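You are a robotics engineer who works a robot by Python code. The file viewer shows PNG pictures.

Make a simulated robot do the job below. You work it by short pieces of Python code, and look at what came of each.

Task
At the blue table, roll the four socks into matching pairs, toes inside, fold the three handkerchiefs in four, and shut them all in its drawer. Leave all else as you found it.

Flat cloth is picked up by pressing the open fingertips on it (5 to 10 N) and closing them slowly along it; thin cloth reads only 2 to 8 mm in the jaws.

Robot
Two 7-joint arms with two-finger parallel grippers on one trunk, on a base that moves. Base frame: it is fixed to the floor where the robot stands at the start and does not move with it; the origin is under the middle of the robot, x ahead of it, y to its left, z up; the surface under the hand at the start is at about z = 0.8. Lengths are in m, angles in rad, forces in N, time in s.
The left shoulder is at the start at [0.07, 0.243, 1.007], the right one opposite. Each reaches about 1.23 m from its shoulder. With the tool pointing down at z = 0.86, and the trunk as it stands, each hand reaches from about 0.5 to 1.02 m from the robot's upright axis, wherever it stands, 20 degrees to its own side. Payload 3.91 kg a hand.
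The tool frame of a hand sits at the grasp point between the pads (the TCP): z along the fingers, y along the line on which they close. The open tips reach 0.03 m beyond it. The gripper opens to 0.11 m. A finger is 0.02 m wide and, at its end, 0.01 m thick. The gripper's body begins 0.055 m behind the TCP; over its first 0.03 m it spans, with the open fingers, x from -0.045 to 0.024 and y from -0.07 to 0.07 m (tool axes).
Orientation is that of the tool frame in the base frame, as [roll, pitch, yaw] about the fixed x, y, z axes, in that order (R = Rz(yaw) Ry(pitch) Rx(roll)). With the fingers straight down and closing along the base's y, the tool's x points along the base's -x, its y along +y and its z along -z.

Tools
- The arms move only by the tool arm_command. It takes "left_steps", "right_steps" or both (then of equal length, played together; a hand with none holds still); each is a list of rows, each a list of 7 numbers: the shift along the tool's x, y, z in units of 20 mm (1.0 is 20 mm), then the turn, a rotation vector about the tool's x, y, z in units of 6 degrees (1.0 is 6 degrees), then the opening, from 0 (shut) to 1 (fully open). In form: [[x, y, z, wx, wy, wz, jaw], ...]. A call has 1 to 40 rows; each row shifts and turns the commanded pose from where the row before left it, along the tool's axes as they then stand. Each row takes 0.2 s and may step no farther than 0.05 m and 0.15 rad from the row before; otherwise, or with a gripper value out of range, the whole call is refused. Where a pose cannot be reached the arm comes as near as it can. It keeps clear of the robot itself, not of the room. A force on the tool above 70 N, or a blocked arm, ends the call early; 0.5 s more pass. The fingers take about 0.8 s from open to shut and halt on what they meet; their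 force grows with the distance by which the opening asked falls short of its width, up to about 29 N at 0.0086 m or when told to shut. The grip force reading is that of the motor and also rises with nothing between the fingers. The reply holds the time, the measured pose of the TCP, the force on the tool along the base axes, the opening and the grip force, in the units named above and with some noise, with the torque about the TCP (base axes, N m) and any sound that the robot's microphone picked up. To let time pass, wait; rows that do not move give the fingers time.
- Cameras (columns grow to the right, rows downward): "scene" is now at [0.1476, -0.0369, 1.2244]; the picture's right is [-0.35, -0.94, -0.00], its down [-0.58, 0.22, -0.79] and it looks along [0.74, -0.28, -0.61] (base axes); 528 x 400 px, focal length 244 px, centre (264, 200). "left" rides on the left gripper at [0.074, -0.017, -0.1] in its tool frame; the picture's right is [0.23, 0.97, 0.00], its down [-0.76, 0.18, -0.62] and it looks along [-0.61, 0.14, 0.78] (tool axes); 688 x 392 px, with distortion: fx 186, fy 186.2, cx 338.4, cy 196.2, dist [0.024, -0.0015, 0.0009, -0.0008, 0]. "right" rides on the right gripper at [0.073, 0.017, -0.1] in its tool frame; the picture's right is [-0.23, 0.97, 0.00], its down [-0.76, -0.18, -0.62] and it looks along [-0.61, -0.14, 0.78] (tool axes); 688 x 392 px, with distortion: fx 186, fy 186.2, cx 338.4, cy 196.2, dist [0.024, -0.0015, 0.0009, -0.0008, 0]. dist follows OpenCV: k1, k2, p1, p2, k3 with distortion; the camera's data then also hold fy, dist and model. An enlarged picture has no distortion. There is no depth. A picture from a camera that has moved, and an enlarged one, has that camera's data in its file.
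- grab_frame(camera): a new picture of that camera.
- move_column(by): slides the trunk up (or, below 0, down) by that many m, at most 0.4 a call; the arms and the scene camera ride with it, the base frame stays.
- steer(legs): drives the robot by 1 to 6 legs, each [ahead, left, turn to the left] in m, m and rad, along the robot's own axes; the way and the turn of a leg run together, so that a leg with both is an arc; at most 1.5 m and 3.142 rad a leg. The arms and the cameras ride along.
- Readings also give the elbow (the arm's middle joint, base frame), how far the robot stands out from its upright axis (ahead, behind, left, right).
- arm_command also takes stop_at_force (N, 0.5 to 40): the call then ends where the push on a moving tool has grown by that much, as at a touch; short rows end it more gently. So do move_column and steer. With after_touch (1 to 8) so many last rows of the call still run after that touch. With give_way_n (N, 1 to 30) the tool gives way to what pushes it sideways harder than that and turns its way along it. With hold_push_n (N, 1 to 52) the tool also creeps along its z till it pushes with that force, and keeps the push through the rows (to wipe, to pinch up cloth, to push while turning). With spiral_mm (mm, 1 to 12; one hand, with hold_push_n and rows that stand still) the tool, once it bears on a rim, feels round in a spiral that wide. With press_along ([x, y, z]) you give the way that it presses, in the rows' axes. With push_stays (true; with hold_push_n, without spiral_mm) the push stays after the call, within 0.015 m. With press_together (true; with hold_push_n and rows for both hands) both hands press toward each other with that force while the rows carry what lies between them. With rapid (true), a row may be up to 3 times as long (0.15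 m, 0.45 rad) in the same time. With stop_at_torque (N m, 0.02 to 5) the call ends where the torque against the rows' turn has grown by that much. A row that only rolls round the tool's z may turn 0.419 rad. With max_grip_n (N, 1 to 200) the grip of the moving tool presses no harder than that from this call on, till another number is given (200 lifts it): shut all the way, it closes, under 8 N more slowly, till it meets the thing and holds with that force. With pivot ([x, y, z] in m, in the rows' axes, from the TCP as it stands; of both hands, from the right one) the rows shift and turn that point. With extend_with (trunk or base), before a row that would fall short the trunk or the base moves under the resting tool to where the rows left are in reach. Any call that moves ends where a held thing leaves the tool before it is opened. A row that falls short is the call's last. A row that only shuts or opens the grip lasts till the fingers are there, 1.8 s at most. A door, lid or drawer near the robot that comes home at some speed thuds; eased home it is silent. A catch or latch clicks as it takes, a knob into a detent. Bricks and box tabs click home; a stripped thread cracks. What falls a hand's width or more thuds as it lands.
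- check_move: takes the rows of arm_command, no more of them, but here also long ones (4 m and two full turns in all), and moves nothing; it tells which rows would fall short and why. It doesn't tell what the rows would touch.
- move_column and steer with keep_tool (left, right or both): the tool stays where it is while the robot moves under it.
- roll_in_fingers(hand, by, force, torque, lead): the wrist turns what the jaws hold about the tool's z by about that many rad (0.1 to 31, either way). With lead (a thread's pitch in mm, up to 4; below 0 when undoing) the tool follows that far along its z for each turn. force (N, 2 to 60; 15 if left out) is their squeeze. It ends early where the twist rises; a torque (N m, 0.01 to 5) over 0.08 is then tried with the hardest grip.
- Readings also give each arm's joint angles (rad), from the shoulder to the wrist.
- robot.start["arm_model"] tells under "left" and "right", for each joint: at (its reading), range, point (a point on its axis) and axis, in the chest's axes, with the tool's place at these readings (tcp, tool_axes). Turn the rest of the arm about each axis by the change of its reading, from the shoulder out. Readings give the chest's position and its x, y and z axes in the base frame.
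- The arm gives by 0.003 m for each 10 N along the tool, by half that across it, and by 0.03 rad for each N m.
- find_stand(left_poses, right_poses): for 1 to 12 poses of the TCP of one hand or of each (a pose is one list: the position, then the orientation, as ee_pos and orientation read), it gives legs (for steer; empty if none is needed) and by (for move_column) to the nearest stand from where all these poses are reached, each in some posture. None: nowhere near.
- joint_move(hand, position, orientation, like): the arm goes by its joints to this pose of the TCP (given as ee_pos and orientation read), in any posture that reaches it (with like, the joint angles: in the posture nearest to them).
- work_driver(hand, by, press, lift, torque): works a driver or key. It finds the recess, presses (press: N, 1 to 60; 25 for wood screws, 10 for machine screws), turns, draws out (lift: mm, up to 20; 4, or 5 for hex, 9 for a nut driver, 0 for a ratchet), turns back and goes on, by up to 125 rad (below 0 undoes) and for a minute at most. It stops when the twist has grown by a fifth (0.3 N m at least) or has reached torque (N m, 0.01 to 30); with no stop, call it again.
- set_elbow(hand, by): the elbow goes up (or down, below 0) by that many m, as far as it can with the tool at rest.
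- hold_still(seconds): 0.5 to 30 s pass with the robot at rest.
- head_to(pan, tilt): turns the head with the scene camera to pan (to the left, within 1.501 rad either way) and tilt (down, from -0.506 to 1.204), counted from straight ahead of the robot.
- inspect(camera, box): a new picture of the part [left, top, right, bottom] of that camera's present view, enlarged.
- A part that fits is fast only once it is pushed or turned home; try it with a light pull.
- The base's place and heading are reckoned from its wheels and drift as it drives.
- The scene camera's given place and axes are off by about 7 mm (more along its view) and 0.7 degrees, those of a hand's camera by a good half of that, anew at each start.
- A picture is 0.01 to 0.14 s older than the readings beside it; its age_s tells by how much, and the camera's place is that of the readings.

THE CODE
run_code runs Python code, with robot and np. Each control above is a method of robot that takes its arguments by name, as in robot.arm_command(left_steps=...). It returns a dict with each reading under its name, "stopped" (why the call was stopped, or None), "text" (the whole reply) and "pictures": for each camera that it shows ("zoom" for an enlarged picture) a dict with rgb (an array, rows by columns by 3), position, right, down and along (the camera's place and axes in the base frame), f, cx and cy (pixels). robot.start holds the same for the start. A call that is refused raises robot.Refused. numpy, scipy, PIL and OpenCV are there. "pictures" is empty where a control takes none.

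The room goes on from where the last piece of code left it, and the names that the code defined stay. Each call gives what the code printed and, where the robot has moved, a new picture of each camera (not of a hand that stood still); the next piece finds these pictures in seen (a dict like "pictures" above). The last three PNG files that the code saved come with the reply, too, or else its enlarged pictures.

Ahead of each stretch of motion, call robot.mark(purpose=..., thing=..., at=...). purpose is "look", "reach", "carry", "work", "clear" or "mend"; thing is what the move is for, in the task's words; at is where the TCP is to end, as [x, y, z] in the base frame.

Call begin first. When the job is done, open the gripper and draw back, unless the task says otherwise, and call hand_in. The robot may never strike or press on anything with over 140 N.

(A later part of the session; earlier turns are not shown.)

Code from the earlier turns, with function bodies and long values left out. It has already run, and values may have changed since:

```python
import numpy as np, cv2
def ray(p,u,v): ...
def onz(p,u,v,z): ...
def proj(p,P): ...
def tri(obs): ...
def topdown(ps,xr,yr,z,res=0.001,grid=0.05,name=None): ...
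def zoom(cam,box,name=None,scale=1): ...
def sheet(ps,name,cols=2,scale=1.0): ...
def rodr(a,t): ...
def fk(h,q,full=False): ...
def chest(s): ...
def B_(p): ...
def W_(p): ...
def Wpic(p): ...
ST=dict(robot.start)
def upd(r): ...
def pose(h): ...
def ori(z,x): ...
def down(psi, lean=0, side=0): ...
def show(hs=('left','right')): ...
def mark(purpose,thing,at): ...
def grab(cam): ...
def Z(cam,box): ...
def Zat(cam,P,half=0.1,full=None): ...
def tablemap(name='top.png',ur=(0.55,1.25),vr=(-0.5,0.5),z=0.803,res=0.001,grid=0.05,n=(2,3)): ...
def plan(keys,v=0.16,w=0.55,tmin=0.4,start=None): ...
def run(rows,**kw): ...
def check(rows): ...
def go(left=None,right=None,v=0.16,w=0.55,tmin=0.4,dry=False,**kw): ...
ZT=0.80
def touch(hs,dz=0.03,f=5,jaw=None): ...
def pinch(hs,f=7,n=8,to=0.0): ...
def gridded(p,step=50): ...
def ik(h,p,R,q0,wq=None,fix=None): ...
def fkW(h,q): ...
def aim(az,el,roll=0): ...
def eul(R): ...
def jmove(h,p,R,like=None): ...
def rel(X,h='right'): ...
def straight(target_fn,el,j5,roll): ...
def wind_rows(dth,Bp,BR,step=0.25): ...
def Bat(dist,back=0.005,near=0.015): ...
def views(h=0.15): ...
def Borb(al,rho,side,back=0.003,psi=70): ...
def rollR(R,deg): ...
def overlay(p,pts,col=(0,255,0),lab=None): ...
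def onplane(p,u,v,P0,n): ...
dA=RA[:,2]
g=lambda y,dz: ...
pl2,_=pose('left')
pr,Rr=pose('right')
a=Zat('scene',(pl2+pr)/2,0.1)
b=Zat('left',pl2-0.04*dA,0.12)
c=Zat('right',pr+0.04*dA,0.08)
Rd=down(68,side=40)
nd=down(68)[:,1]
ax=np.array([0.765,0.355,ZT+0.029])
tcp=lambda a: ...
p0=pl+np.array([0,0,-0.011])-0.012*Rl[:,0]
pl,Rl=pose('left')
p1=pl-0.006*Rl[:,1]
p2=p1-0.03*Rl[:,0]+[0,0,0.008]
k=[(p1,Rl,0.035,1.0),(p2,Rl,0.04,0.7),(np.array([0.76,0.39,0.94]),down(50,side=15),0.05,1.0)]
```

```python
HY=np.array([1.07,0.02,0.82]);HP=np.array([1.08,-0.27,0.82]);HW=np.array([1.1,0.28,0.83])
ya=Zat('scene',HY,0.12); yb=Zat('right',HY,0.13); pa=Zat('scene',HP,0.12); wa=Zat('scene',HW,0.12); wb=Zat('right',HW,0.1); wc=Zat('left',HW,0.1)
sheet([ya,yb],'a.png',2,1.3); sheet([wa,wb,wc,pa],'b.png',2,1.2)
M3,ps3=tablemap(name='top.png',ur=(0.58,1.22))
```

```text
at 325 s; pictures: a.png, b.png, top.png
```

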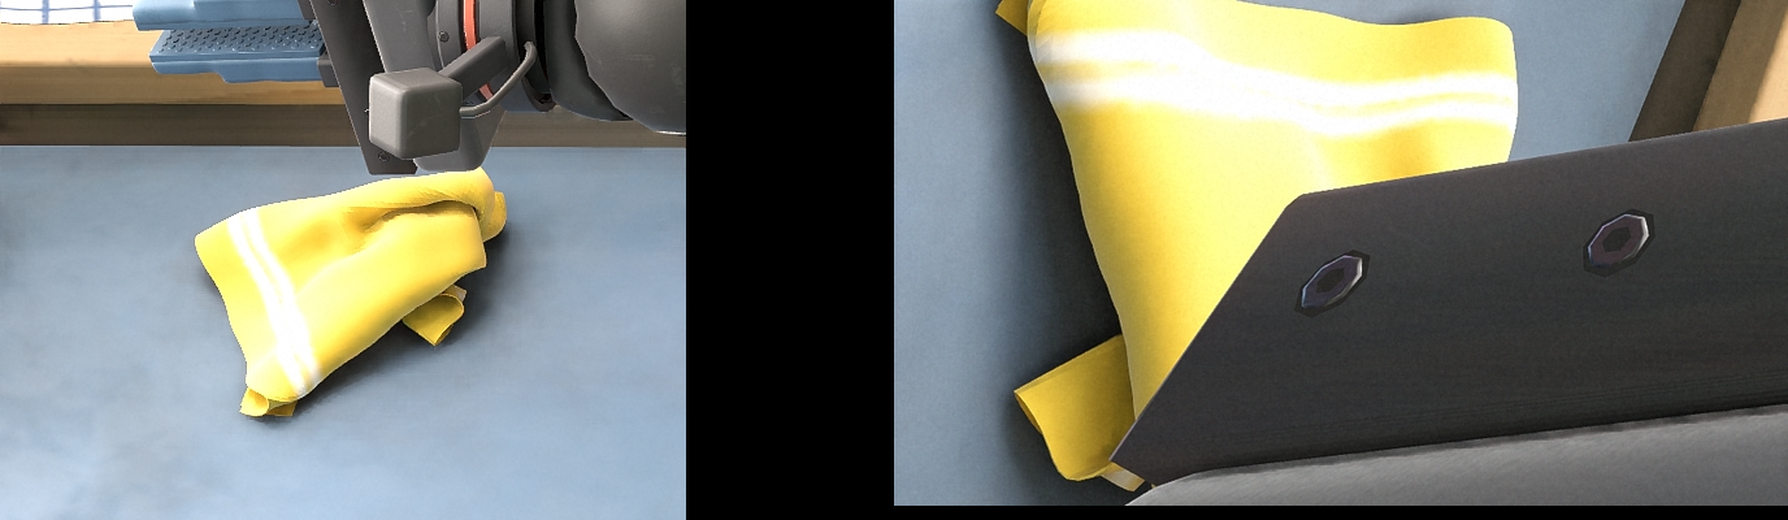

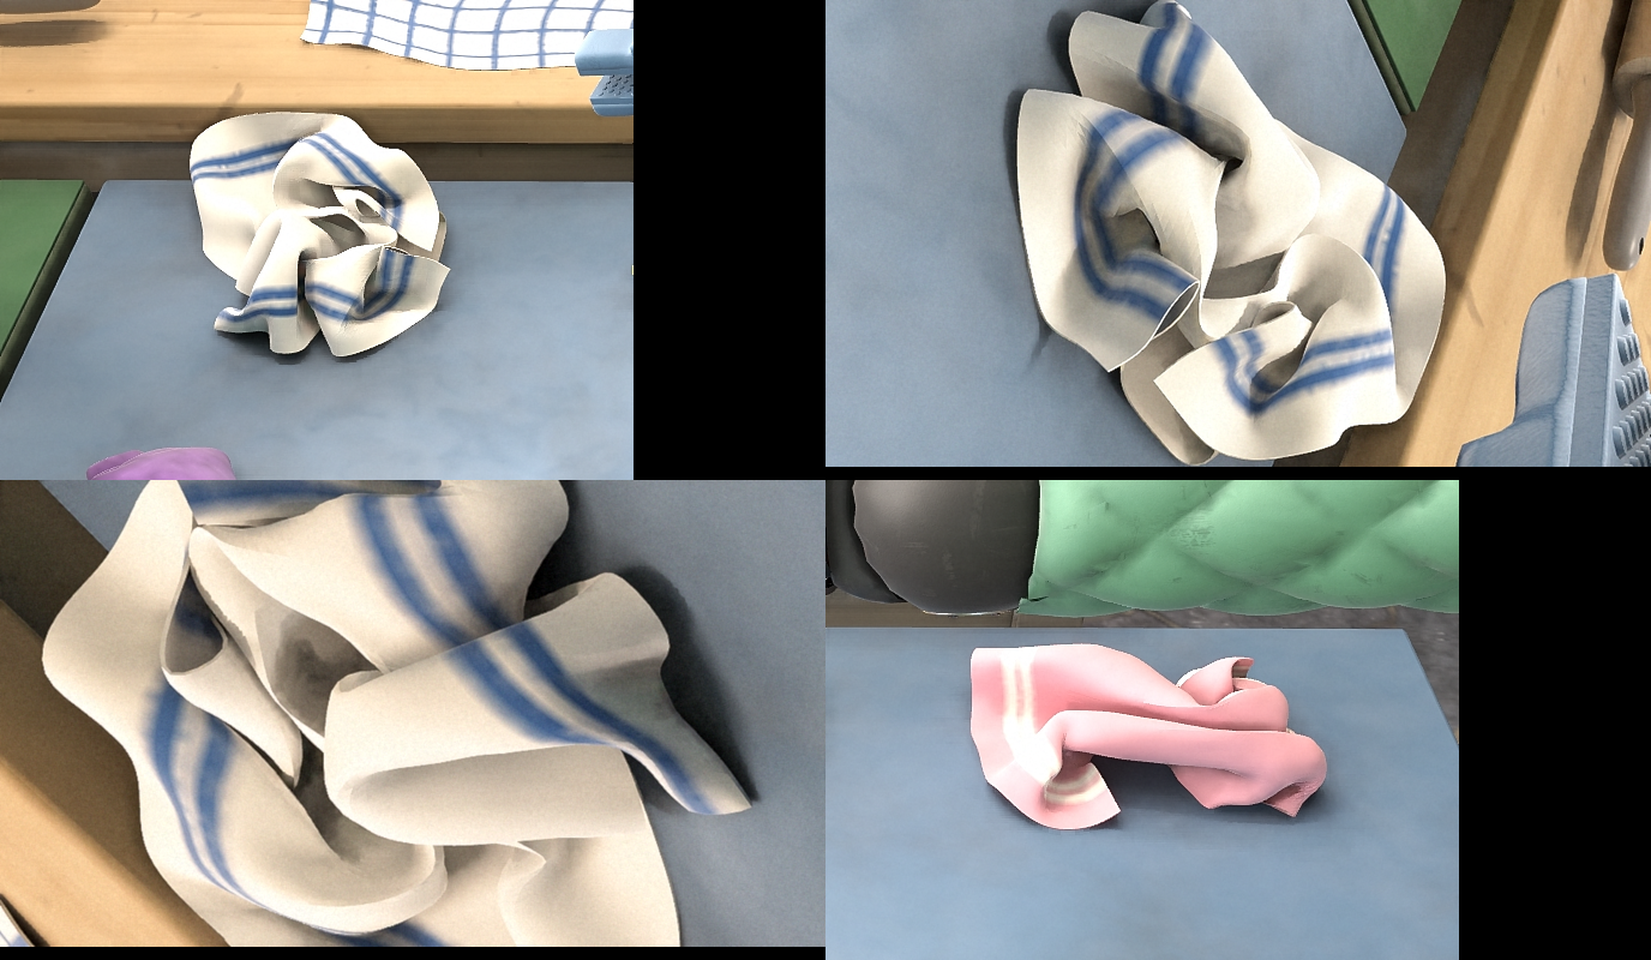

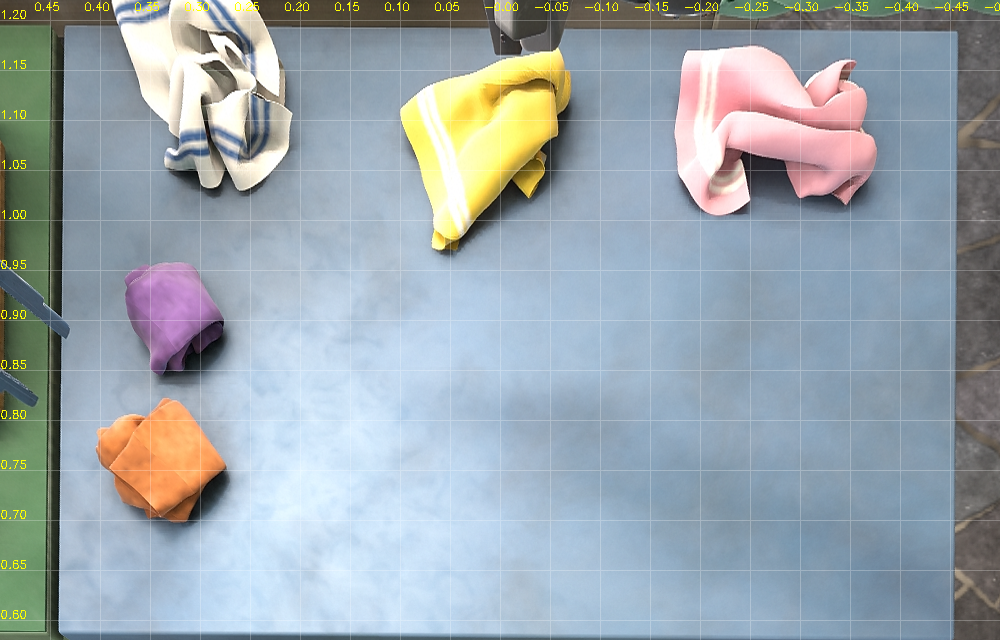

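```python
s_=1.2
def Wa(x,y): return (wa,x/s_,y/s_)
def Wb(x,y): return (wb,(x-826)/s_,y/s_)
def Wc(x,y): return (wc,x/s_,(y-480)/s_)
for nm,o in dict(Lc=[Wa(214,329),Wc(751,806)],Lstripe=[Wa(219,316),Wc(700,811)],Lfold=[Wa(272,350),Wc(665,640)],Lfold2=[Wa(300,350),Wc(610,574)],Lfold2b=[Wa(300,350),Wb(1078,14)],
   Rc=[Wa(450,269),Wb(1110,371)],Rstripe=[Wa(405,254),Wb(1166,331)],Rloop=[Wa(382,247),Wb(1198,282)],Rlow=[Wa(336,356),Wb(1024,92)],Redge=[Wa(432,312),Wb(1040,318)],Bc=[Wa(431,252),Wb(1155,380)]).items():
    X,e=tri(o); print(nm,np.round(X,4),np.round(e,4))
w1=Z('scene',[165,140,225,185]); w2=Zat('right',[1.08,0.23,0.83],0.06); w3=Zat('left',[1.06,0.32,0.81],0.06)
sheet([w1,w2,w3],'a.png',2,1.2)
```

```text
Lc [1.0466 0.3321 0.8103] [0.0013 0.0013]
Lstripe [1.0477 0.3276 0.8199] [0.0021 0.0021]
Lfold [1.0253 0.2941 0.8137] [0.0016 0.0016]
Lfold2 [1.0246 0.2782 0.8143] [0.0016 0.0016]
Lfold2b [1.0099 0.273  0.8294] [0.0032 0.0032]
Rc [1.0731 0.1994 0.833 ] [0.0022 0.0022]
Rstripe [1.088  0.2272 0.8314] [0.0018 0.0018]
Rloop [1.0758 0.2357 0.8462] [0.0018 0.0018]
Rlow [1.0239 0.2592 0.8103] [0.0016 0.0016]
Redge [1.0657 0.2126 0.8075] [0.0023 0.0023]
Bc [1.0953 0.2141 0.8278] [0.0024 0.0024]
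at 325 s; pictures: a.png
```

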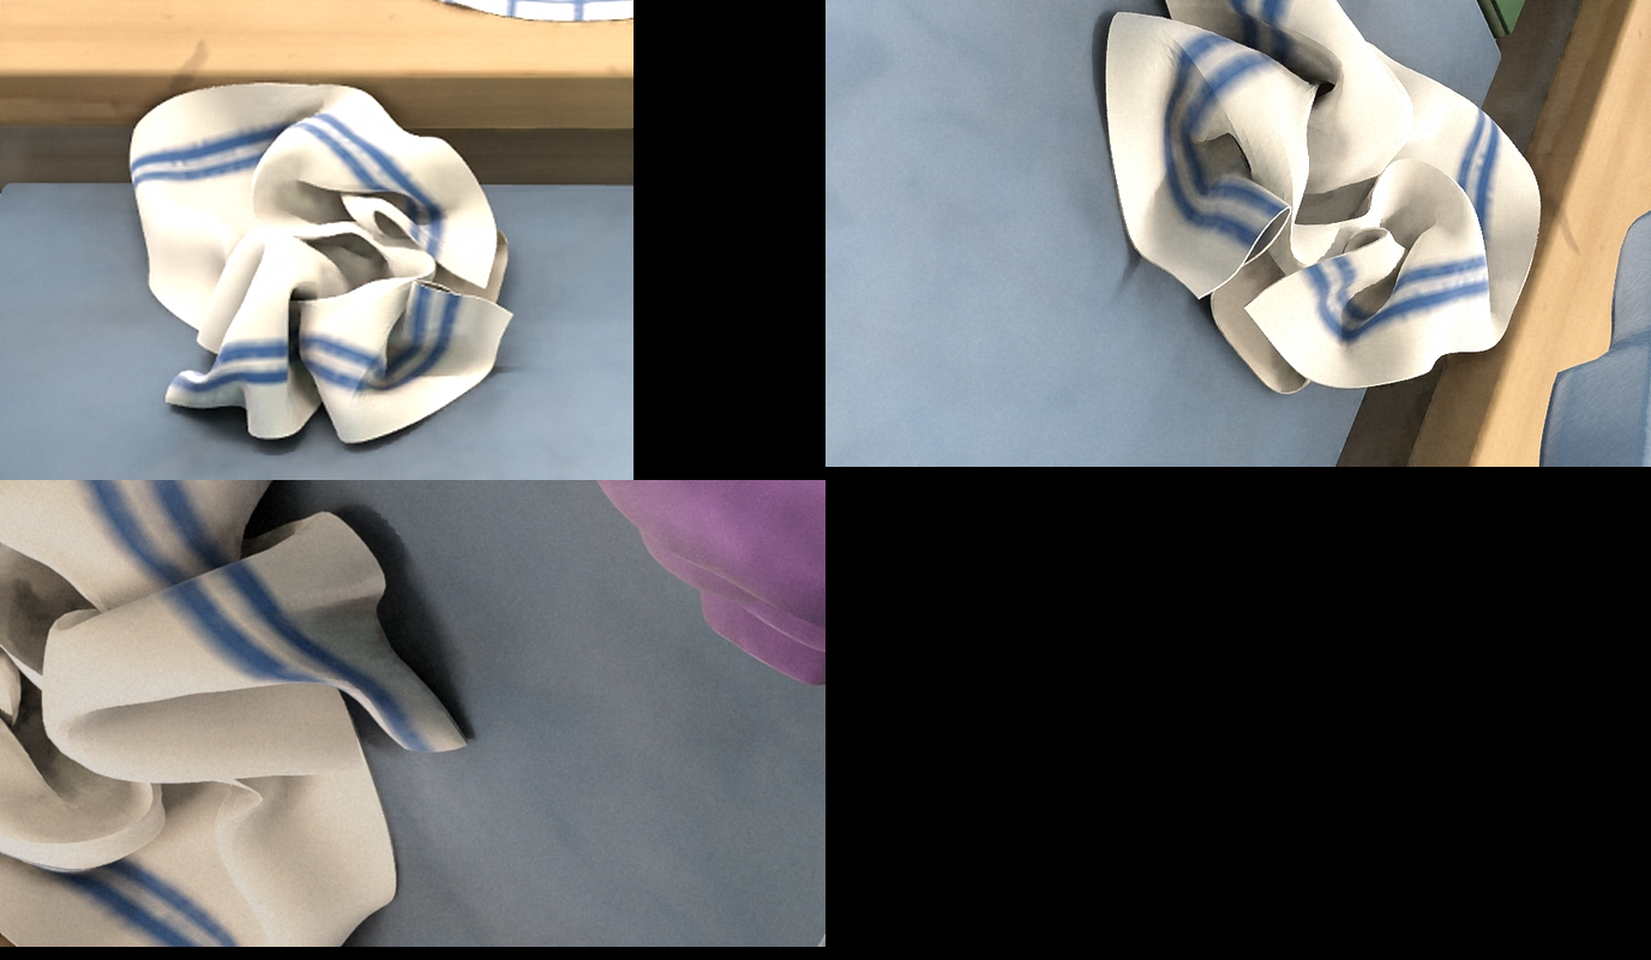

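```python
pp=np.array([0.99,-0.27,0.95]); Rp=down(20)
qp,e=ik('right',pp,Rp,[1.3,0.9,-1.5,1.7,1.5,-1.4,0.6]); print(np.round(qp,2),e)
q0=np.array(ST['right_joint angles'])
for s in np.linspace(0,1,6):
    P,O,pts=fkW('right',q0+(qp-q0)*s); print(round(s,2),np.round(P,2),np.round(O[:,2],2),np.round(pts[3],2))
```

```text
[ 1.39  0.8  -1.52  1.62  1.44 -1.49  0.47] 2.531246731204353e-06
0.0 [0.93 0.06 1.06] [ 0.32  0.91 -0.25] [ 0.67 -0.56  1.23]
0.2 [1.   0.   1.04] [ 0.58  0.72 -0.38] [ 0.66 -0.57  1.22]
0.4 [ 1.05 -0.07  1.01] [ 0.67  0.48 -0.57] [ 0.65 -0.58  1.21]
0.6 [ 1.06 -0.15  0.98] [ 0.58  0.24 -0.78] [ 0.64 -0.59  1.2 ]
0.8 [ 1.03 -0.22  0.96] [ 0.33  0.08 -0.94] [ 0.63 -0.6   1.19]
1.0 [ 0.99 -0.27  0.95] [ 0. -0. -1.] [ 0.62 -0.61  1.19]
at 325 s; pictures: none, as the robot has not moved
```

```python
mark('reach','corner of the pink handkerchief',[1.02,-0.24,0.835])
jmove('right',pp,Rp,qp); show(['right'])
PC=np.array([1.025,-0.235,0.81])
a=Zat('scene',PC,0.07); b=Zat('right',PC,0.07); c=Zat('right',[1.06,-0.26,0.82],0.16)
sheet([a,b,c],'a.png',2,1.2)
```

```text
[]
right p [ 0.9901 -0.2702  0.9501] z [-0. -0. -1.] x [-0.94 -0.34  0.  ] w 0.0098 gf 0.0 F [-0.7 -0.9  0.1] q [ 1.36  0.79 -1.48  1.62  1.42 -1.52  0.47] elb [ 0.61 -0.61  1.18]
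t 328.9 stopped None
at 329 s; pictures: scene, right, a.png
```

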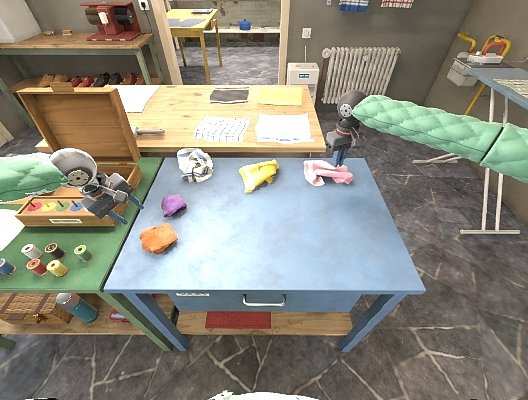

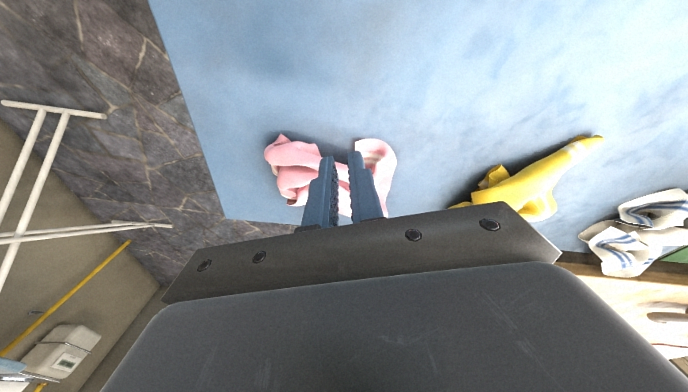

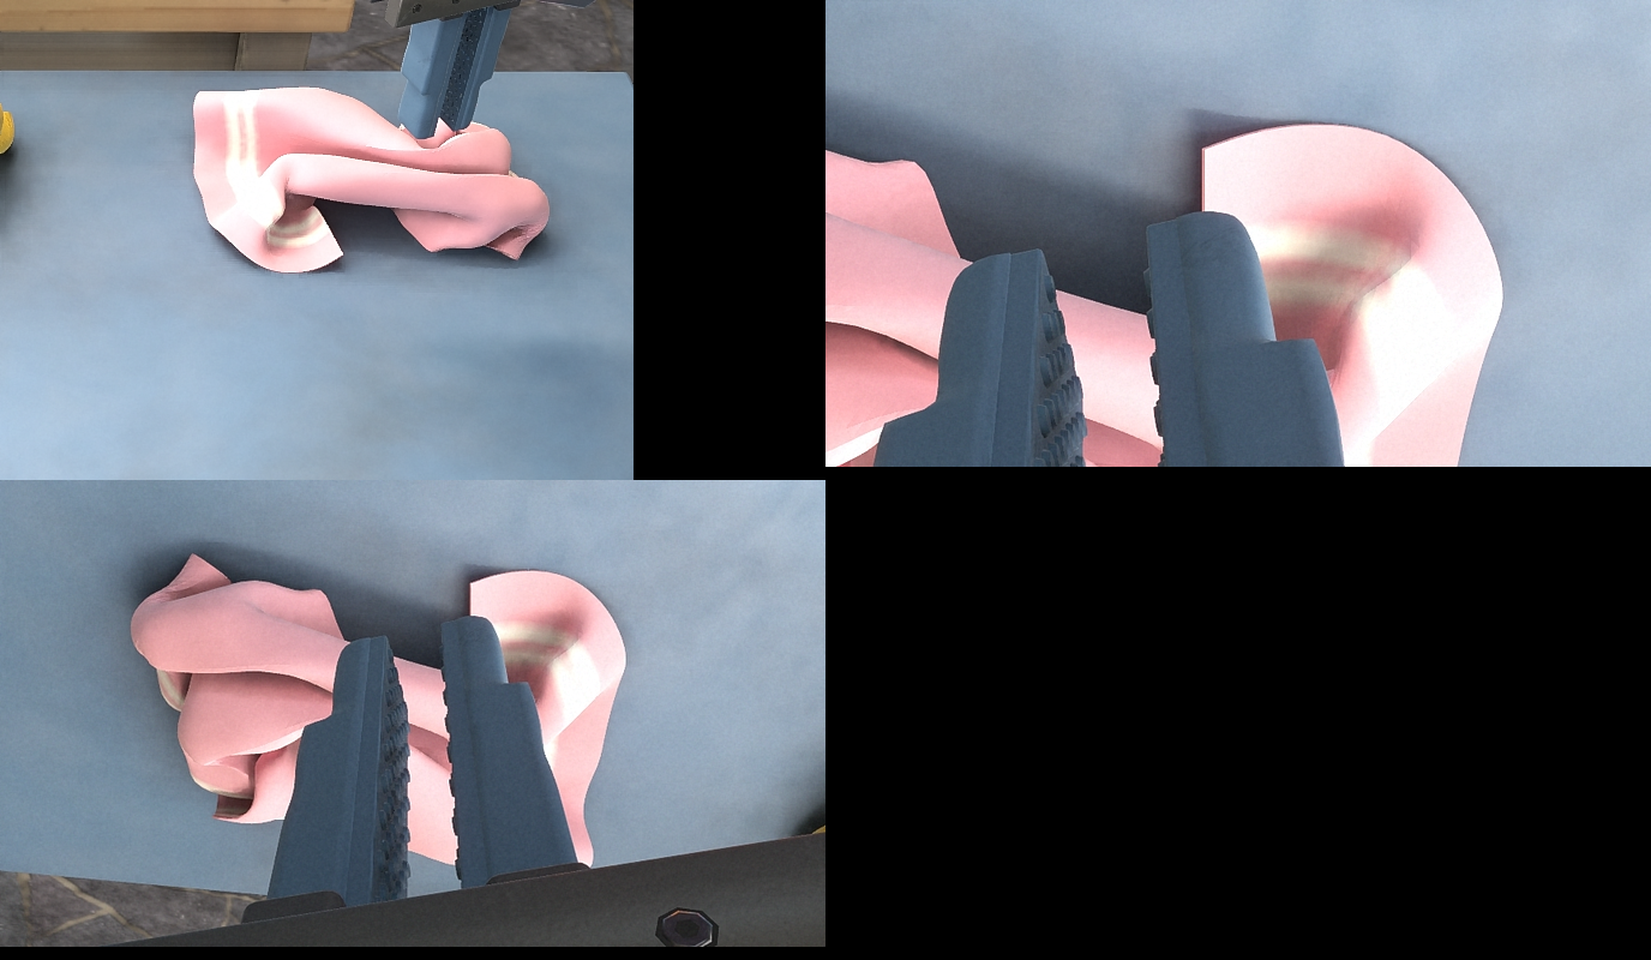

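```python
def obs(ps,cols=2,s=1.0):
    h=max(p['rgb'].shape[0] for p in ps); w=max(p['rgb'].shape[1] for p in ps)
    def f(*pts):
        o=[]
        for x,y in pts:
            x/=s;y/=s; k=int(y//h)*cols+int(x//w); o.append((ps[k],x%w,y%h))
        return o
    return f
def T3(f,nm,*pts):
    X,e=tri(f(*pts)); print(nm,np.round(X,4),np.round(np.array(e)*1000,1)); return X
f=obs([a,b,c],2,1.2)
T3(f,'corner',(343,255),(1203,149))
print('low edge',onz(b,(1335-826)/1.2,125/1.2,0.802),onz(a,290/1.2,272/1.2,0.802))
print('stripe end',[np.round(onz(a,328/1.2,228/1.2,z),3) for z in(0.805,0.815,0.825)])
print('side edge',[np.round(onz(b,(1203-826)/1.2,211/1.2,z),3) for z in(0.805,0.815,0.825)])
```

```text
corner [ 1.0083 -0.2456  0.8132] [0.3 0.3]
low edge [ 1.00521537 -0.21983761  0.802     ] [ 1.00635221 -0.21812195  0.802     ]
stripe end [array([ 1.04 , -0.244,  0.805]), array([ 1.028, -0.241,  0.815]), array([ 1.017, -0.237,  0.825])]
side edge [array([ 1.024, -0.242,  0.805]), array([ 1.02 , -0.244,  0.815]), array([ 1.015, -0.245,  0.825])]
at 329 s; pictures: none, as the robot has not moved
```

```python
c1=np.array([1.016,-0.2365]); Rq=down(0,side=-2)
mark('reach','corner of the pink handkerchief',[*c1,ZT+0.032])
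go(right=[([1.01,-0.243,0.885],down(3),0.03),([*c1,ZT+0.04],Rq,0.03,0.8)])
touch(['right'],0.016,4); show(['right'])
p,R=pose('right'); v1=[Zat('scene',[*c1,0.82],0.07),Zat('right',p+[0,0,-0.03],0.06)]
pinch(['right'],6,6); show(['right'])
sheet(v1+[Zat('scene',[*c1,0.82],0.07),Zat('right',p+[0,0,-0.03],0.06)],'a.png',2)
```

```text
["right joints allow a turn about the tool's z of: [2.269, -3.665]"]
["right joints allow a turn about the tool's z of: [2.269, -3.665]", "stopped in row 4 (right hand): the force on the tool changed by as much as was asked; the commanded pose now lies on the row's line, as far along as the tool got"]
right p [ 1.0162 -0.2358  0.8307] z [-0.    0.04 -1.  ] x [-1. -0.  0.] w 0.0302 gf 0.1 F [-0.6 -0.6  1.4] q [ 1.23  0.69 -1.48  1.47  1.35 -1.38  0.77] elb [ 0.63 -0.56  1.11]
t 332.1 stopped stopped in row 4 (right hand): the force on the tool changed by as much as was asked; the commanded pose now lies on the row's line, as far along as the tool got
["right joints allow a turn about the tool's z of: [2.269, -3.665]"]
right p [ 1.0167 -0.2363  0.8311] z [ 0.    0.03 -1.  ] x [-1. -0. -0.] w 0.0075 gf 6.4 F [-0.4 -1.6  6.3] q [ 1.23  0.69 -1.48  1.46  1.34 -1.38  0.77] elb [ 0.63 -0.56  1.11]
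t 338.8 stopped None
at 339 s; pictures: scene, right, a.png
```

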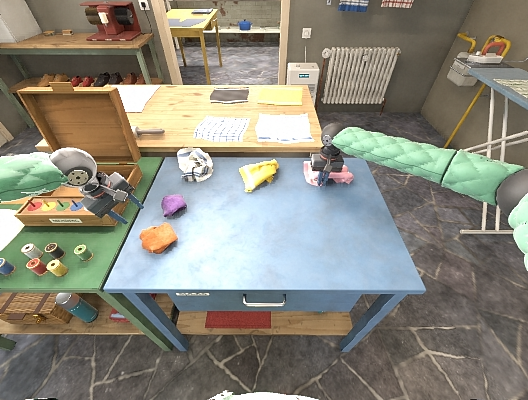

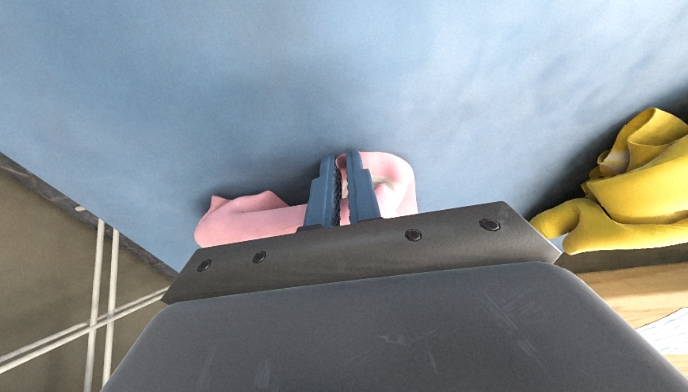

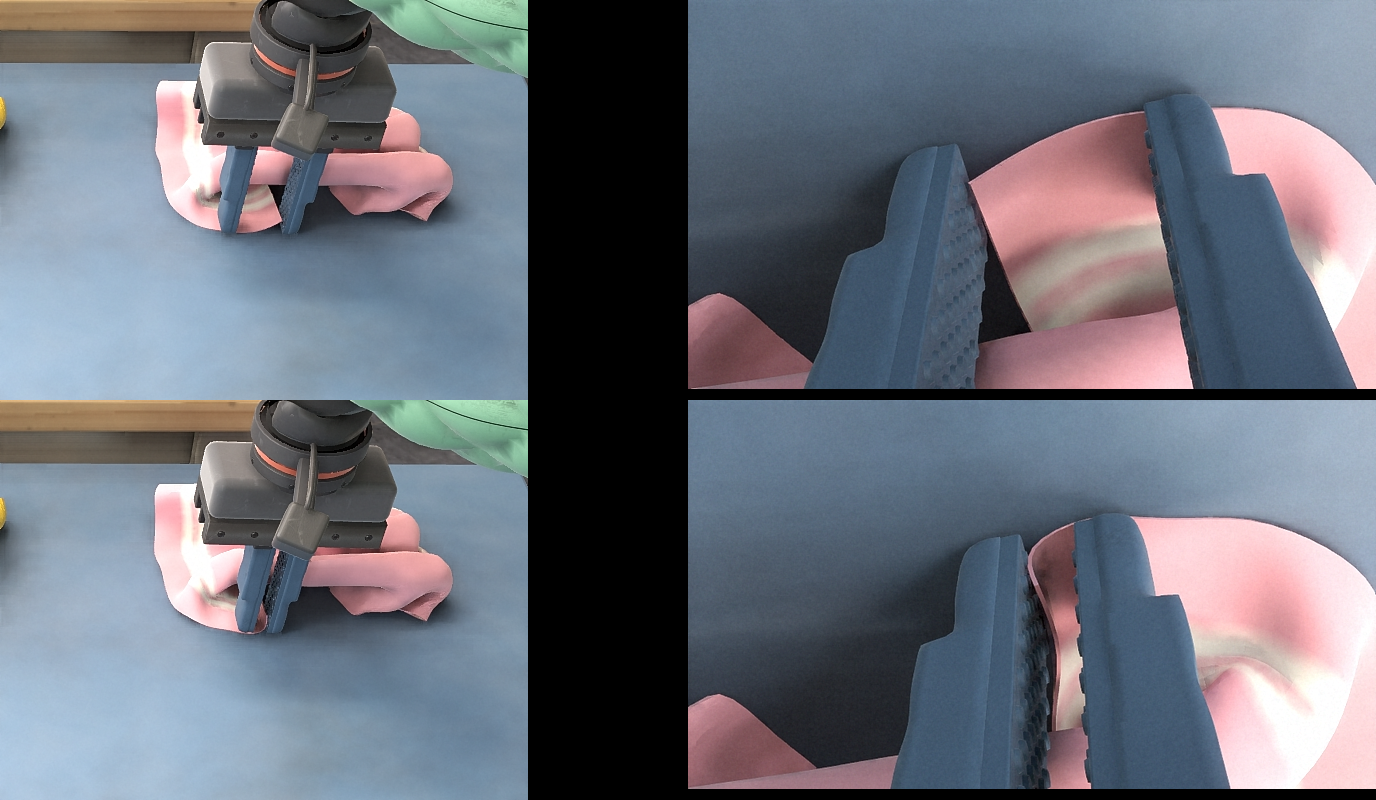

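```python
p,R=pose('right')
go(right=[(p+[0,0,0.0012],R,0.0,0.4),(None,None,0.0,0.6)]); show(['right'])
if ST['right_grip_width']>0.004:
    run({'right':[[0,0,0,0,0,0,0.0]]*3},max_grip_n=25); show(['right'])
sheet([Zat('right',p+[0,0,-0.03],0.06)],'a.png',1)
```

```text
["right joints allow a turn about the tool's z of: [2.269, -3.665]"]
right p [ 1.0161 -0.2359  0.831 ] z [-0.    0.03 -1.  ] x [-1. -0.  0.] w 0.0018 gf 29.4 F [-0.2 -1.5  1.5] q [ 1.23  0.69 -1.48  1.47  1.34 -1.39  0.77] elb [ 0.63 -0.56  1.11]
t 339.9 stopped None
at 340 s; pictures: scene, right, a.png
```

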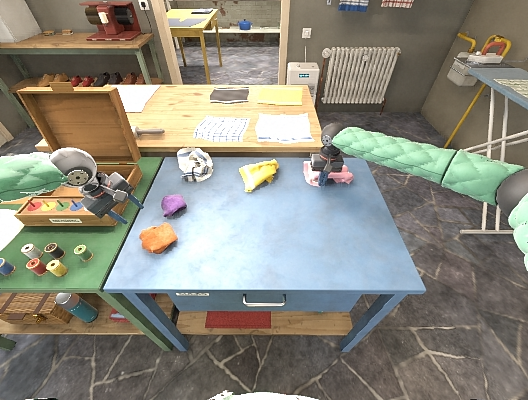

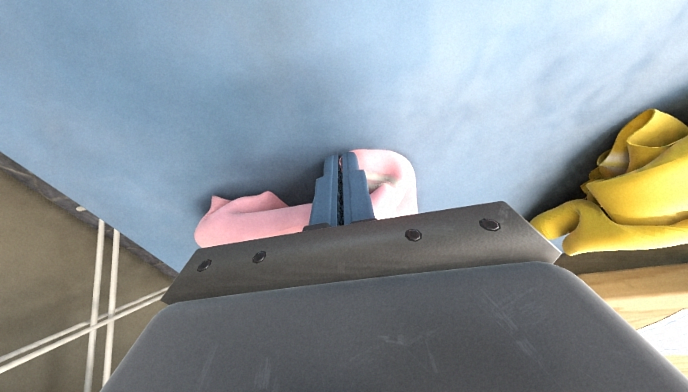

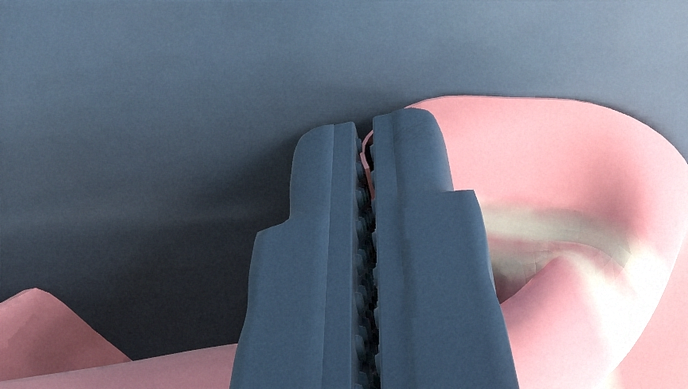

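```python
mark('carry','pink handkerchief',[0.84,-0.17,1.26])
k=[([1.005,-0.236,0.90],down(5),0.0),([0.95,-0.22,1.08],down(35,lean=-8),0.0),([0.84,-0.17,1.26],down(80,lean=-15),0.0)]
go(right=k,dry=True)
go(right=k,v=0.14); show(['right'])
p,R=pose('right')
a=Zat('scene',p+[0,0,-0.24],0.3); b=Zat('right',p+[0,0,-0.2],0.25); c=Zat('left',p+[0,0,-0.22],0.4)
sheet([a,b,c],'a.png',2,1.2)
```

```text
16 rows; every row is in reach
["right joints allow a turn about the tool's z of: [3.316, -2.793]"]
right p [ 0.8408 -0.1707  1.2592] z [-0.05 -0.25 -0.97] x [-0.17 -0.95  0.25] w 0.0018 gf 29.0 F [-0.1 -0.8 -0.6] q [ 2.01  0.71 -1.75  1.91  1.87 -1.81 -0.23] elb [ 0.61 -0.57  1.44]
t 343.8 stopped None
at 345 s; pictures: scene, right, a.png
```

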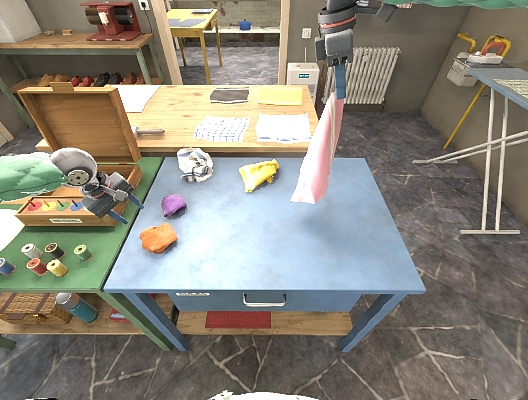

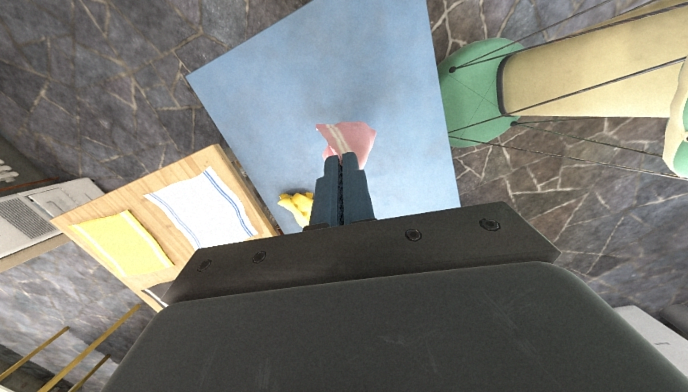

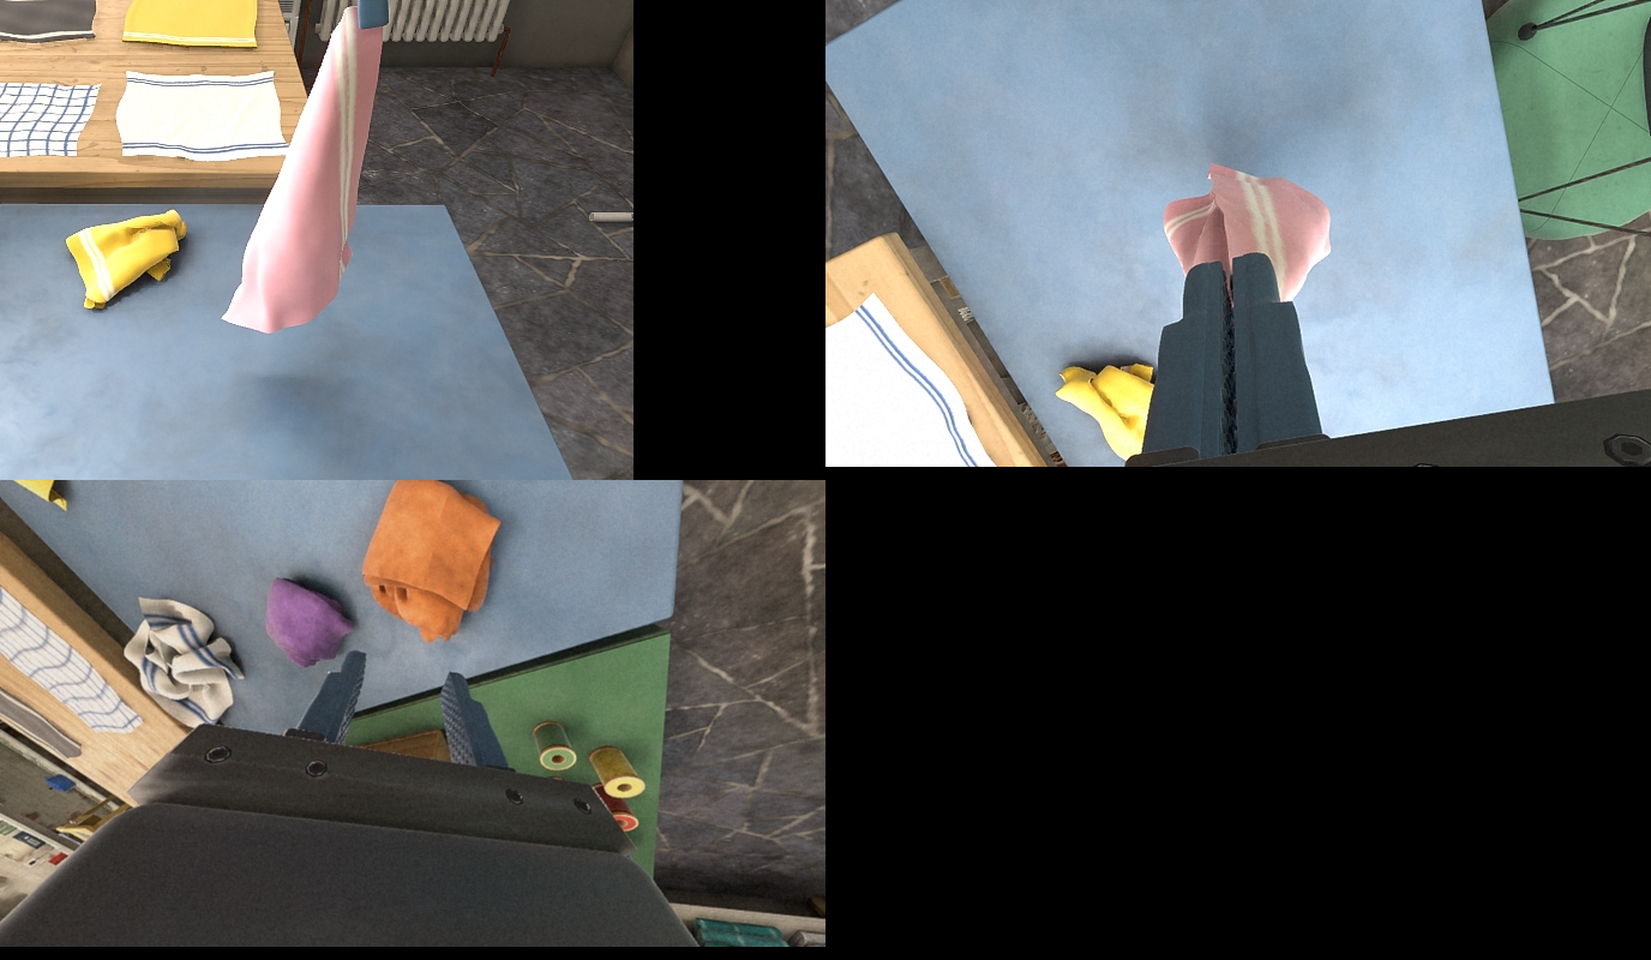

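```python
a=Z('scene',[270,150,358,217]); b=Z('right',[290,105,405,171]); c=Z('scene',[285,70,373,137])
sheet([a,b,c],'a.png',2,1.2)
```

```text
at 348 s; pictures: a.png
```

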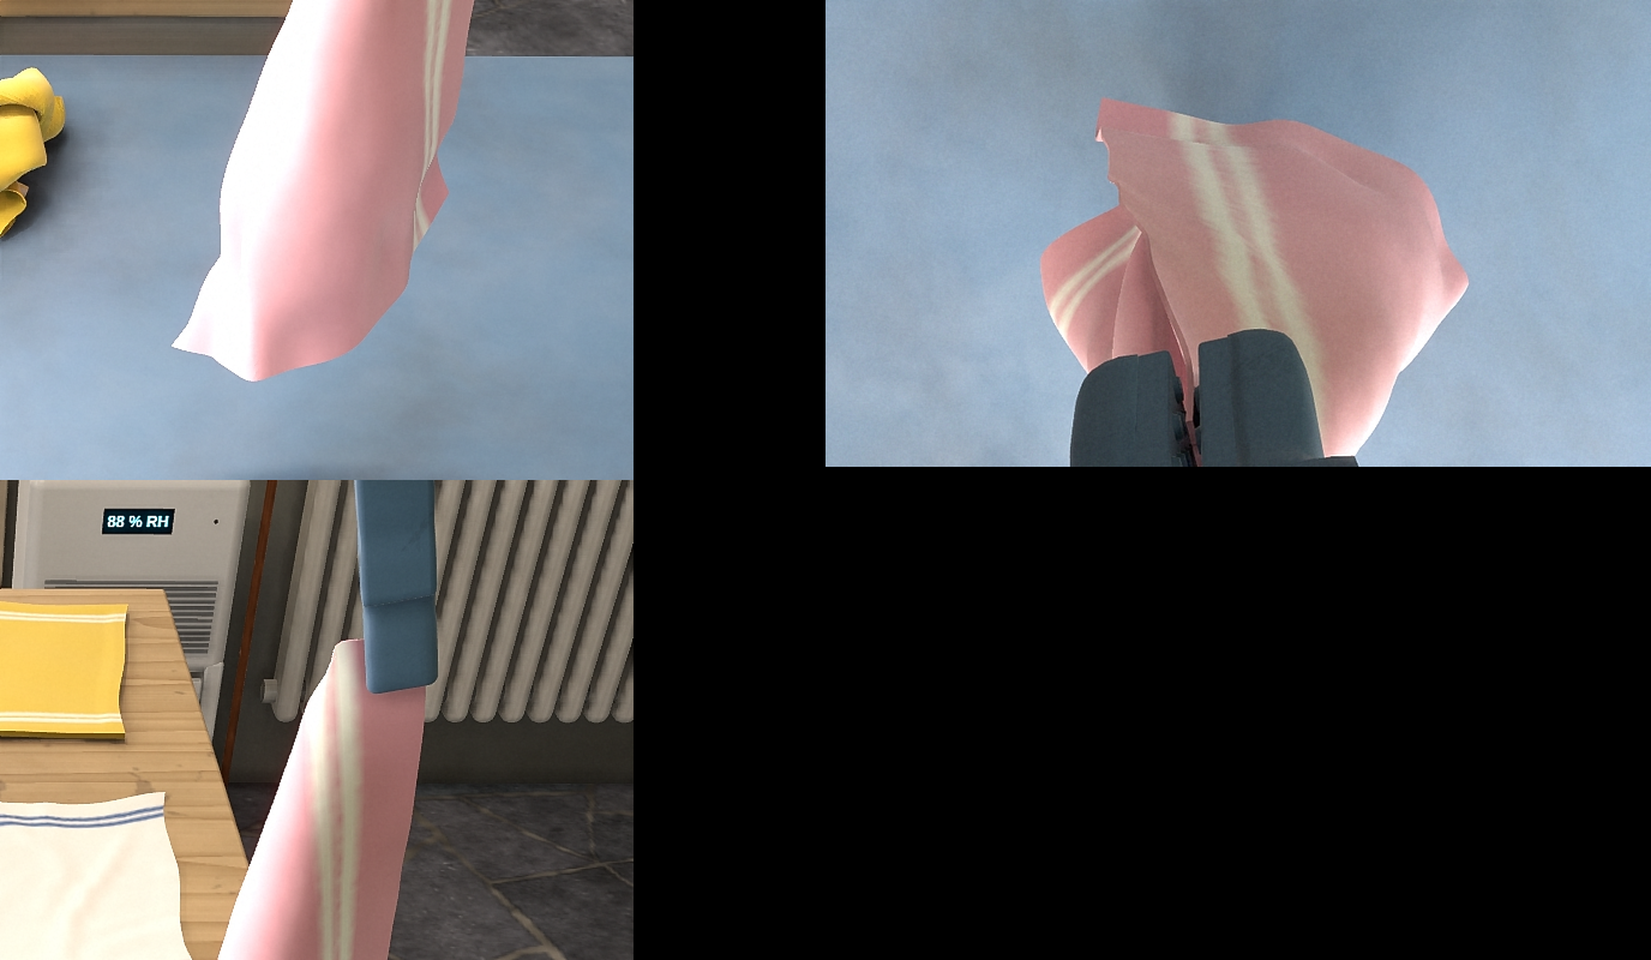

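```python
f=obs([a,b,c],2,1.2)
p,R=pose('right'); tipR=p+0.03*R[:,2]; print('tip',tipR)
X=T3(f,'striped corner',(447,195),(1102,99)); print(np.linalg.norm(X-tipR))
X=T3(f,'stripe end',(424,232),(1182,115))
X=T3(f,'near fold',(253,380),(1468,283)); print(np.linalg.norm(X-tipR))
X=T3(f,'pt',(352,350),(1415,178)); print(np.linalg.norm(X-tipR))
X=T3(f,'pt2',(406,287),(1283,121)); print(np.linalg.norm(X-tipR))
print([np.round(onz(a,173/1.2,347/1.2,z),3) for z in(0.86,0.88,0.9,0.92,0.94)])
```

```text
tip [ 0.83923483 -0.17806179  1.23017094]
striped corner [ 0.8599 -0.2151  0.973 ] [2.1 2.1]
0.2606550703156656
stripe end [ 0.841  -0.2024  0.969 ] [2.1 2.1]
near fold [ 0.778  -0.1239  0.9463] [0.2 0.2]
0.2954100302610192
pt [ 0.7837 -0.162   0.9582] [0.7 0.7]
0.2780653312468408
pt2 [ 0.8147 -0.1903  0.9626] [1.1 1.1]
0.268950790161189
[array([ 0.88 , -0.108,  0.86 ]), array([ 0.861, -0.105,  0.88 ]), array([ 0.842, -0.101,  0.9  ]), array([ 0.822, -0.098,  0.92 ]), array([ 0.803, -0.094,  0.94 ])]
at 348 s; pictures: none, as the robot has not moved
```

```python
mark('reach','second corner of the pink handkerchief',[0.87,-0.13,0.99])
Rr2=down(-85,lean=-25)
kr=[([0.86,-0.175,1.265],down(25,lean=-18),0.0),([0.88,-0.178,1.27],down(-30,lean=-21),0.0),([0.90,-0.18,1.275],Rr2,0.0)]
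kl=[([0.76,0.28,1.0],down(15,lean=20),0.05),([0.75,0.12,1.02],down(-15,lean=55),0.05),([0.74,-0.04,1.01],down(-32,lean=85),0.05)]
go(left=kl,right=kr,w=0.5,dry=True)
```

```text
29 rows; every row is in reach
at 349 s; pictures: scene
```

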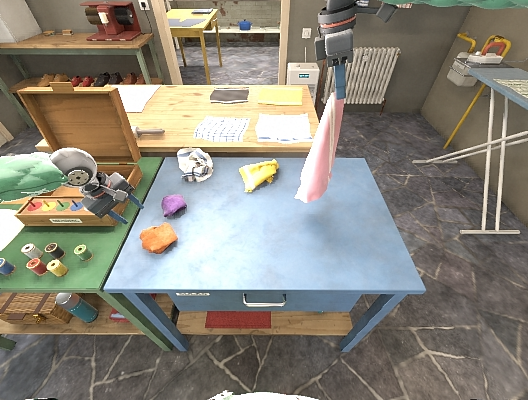

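```python
go(left=kl,right=kr,w=0.5); show()
upd(robot.hold_still(seconds=1.0))
G=np.array([0.88,-0.14,1.0])
a=Zat('scene',G+[0,0,0.03],0.16); b=Zat('left',G,0.16); c=Zat('right',G,0.12)
sheet([a,b,c],'a.png',2,1.2)
```

```text
["left joints allow a turn about the tool's z of: [5.411, -3.316]", "right joints allow a turn about the tool's z of: [1.047, -5.411]"]
left p [ 0.7394 -0.0396  1.01  ] z [ 0.85 -0.53 -0.09] x [-0.08  0.05 -1.  ] w 0.0499 gf 0.1 F [ 0.  -1.3  0.5] q [ 1.38  0.65 -1.96  2.39 -0.47 -1.26  1.77] elb [0.66 0.54 1.16]
right p [ 0.899  -0.1804  1.2753] z [-0.03  0.42 -0.91] x [-0.08  0.9   0.42] w 0.0018 gf 28.7 F [-0.5 -1.  -0.1] q [ 2.25  0.79 -2.1   1.81  2.34 -1.16  2.25] elb [ 0.54 -0.61  1.5 ]
t 356.5 stopped None
at 358 s; pictures: scene, right, left, a.png
```

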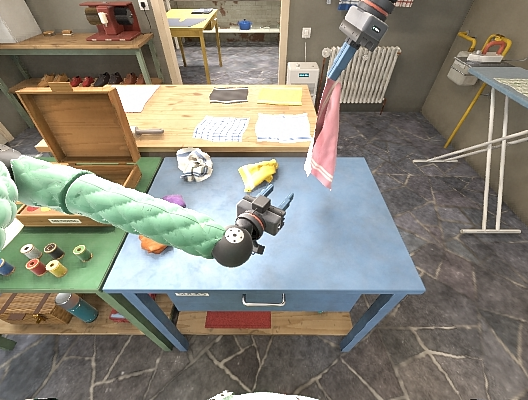

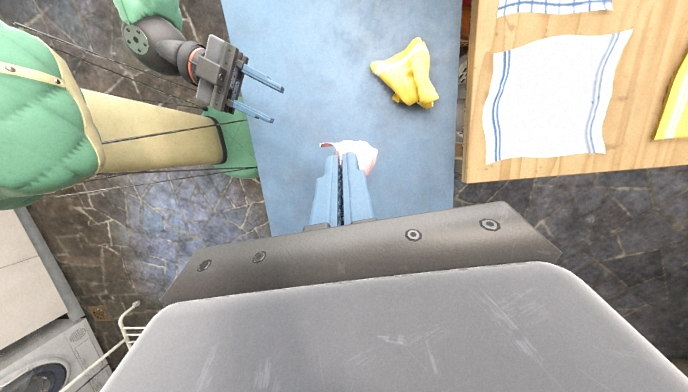

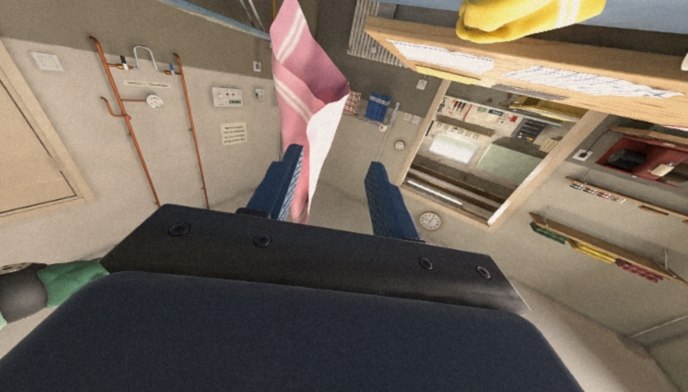

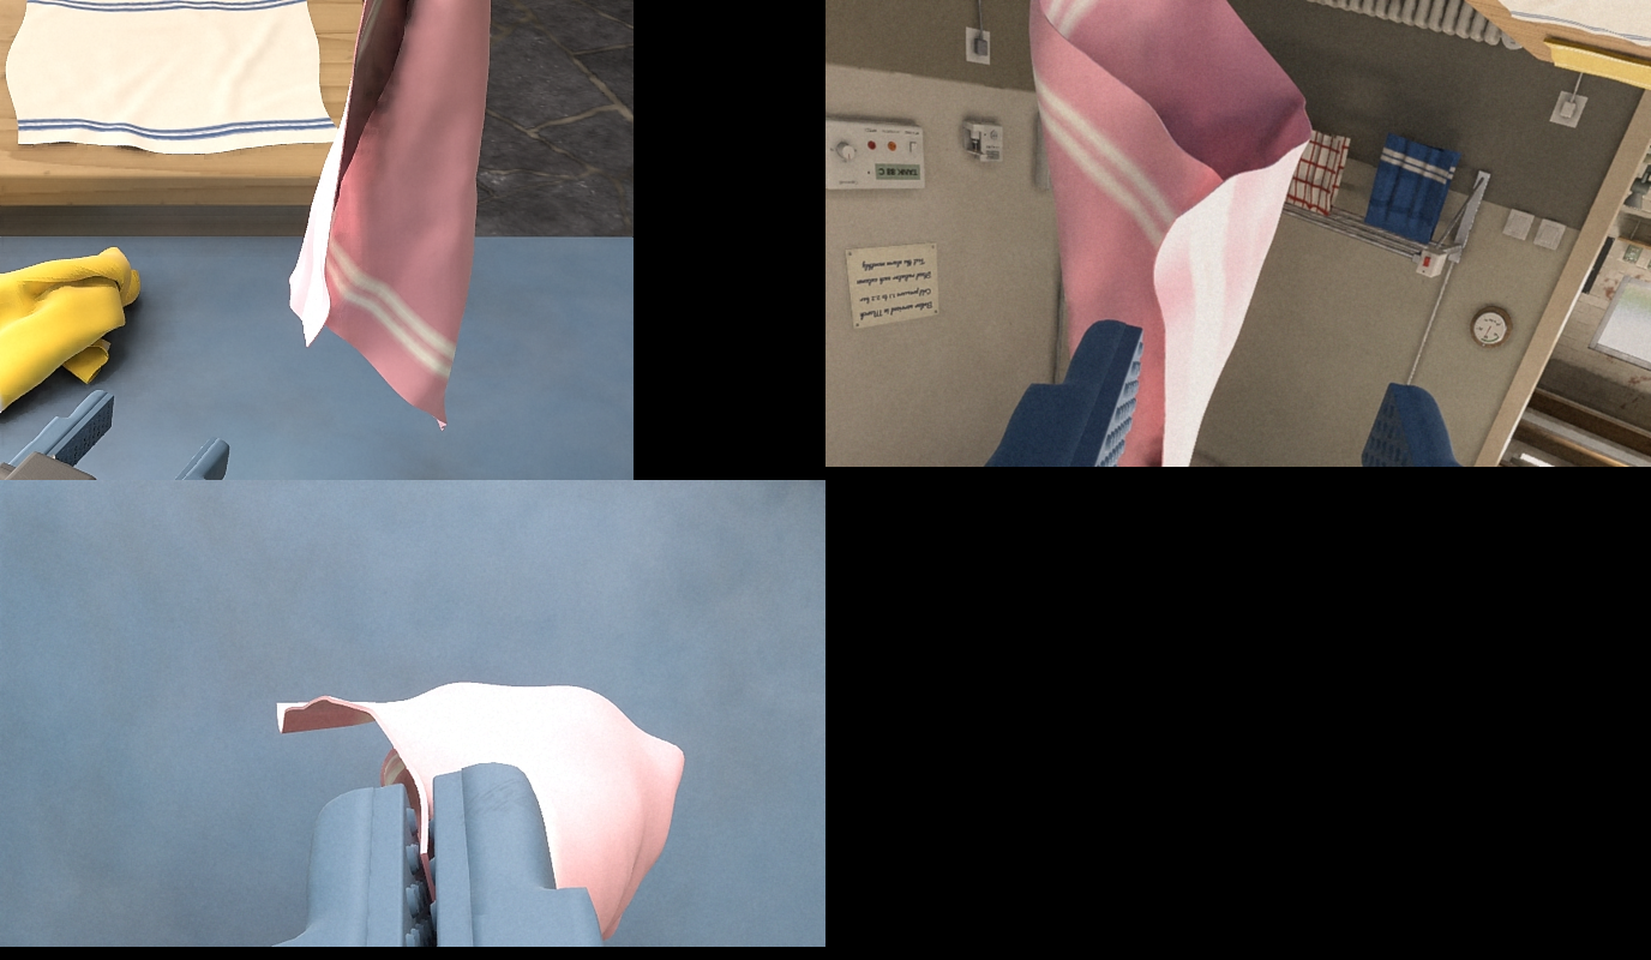

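```python
f=obs([a,b,c],2,1.2)
T3(f,'corner s-l',(307,346),(1176,219)); T3(f,'corner s-r',(307,346),(278,705)); T3(f,'corner all',(307,346),(1176,219),(278,705))
T3(f,'edge up',(329,315),(1155,275),(283,730))
T3(f,'bottom edge',(291,305),(1262,170),(455,684))
T3(f,'bottom edge2',(289,285),(1309,140),(582,688))
a=Z('scene',[285,135,373,202]); b=Z('left',[270,60,385,126]); c=Z('right',[290,115,405,181])
sheet([a,b,c],'a.png',2,1.2)
```

```text
corner s-l [ 0.837  -0.1357  0.9943] [2.2 2.2]
corner s-r [ 0.8393 -0.1335  0.9941] [0.7 0.7]
corner all [ 0.8382 -0.1348  0.994 ] [1.1 3.4 2.5]
edge up [ 0.841  -0.1429  1.0138] [0.8 3.1 3.3]
bottom edge [ 0.8906 -0.1353  0.9784] [1.2 4.5 3.4]
bottom edge2 [ 0.9289 -0.1398  0.9652] [2.4 3.4 3.3]
at 358 s; pictures: a.png
```

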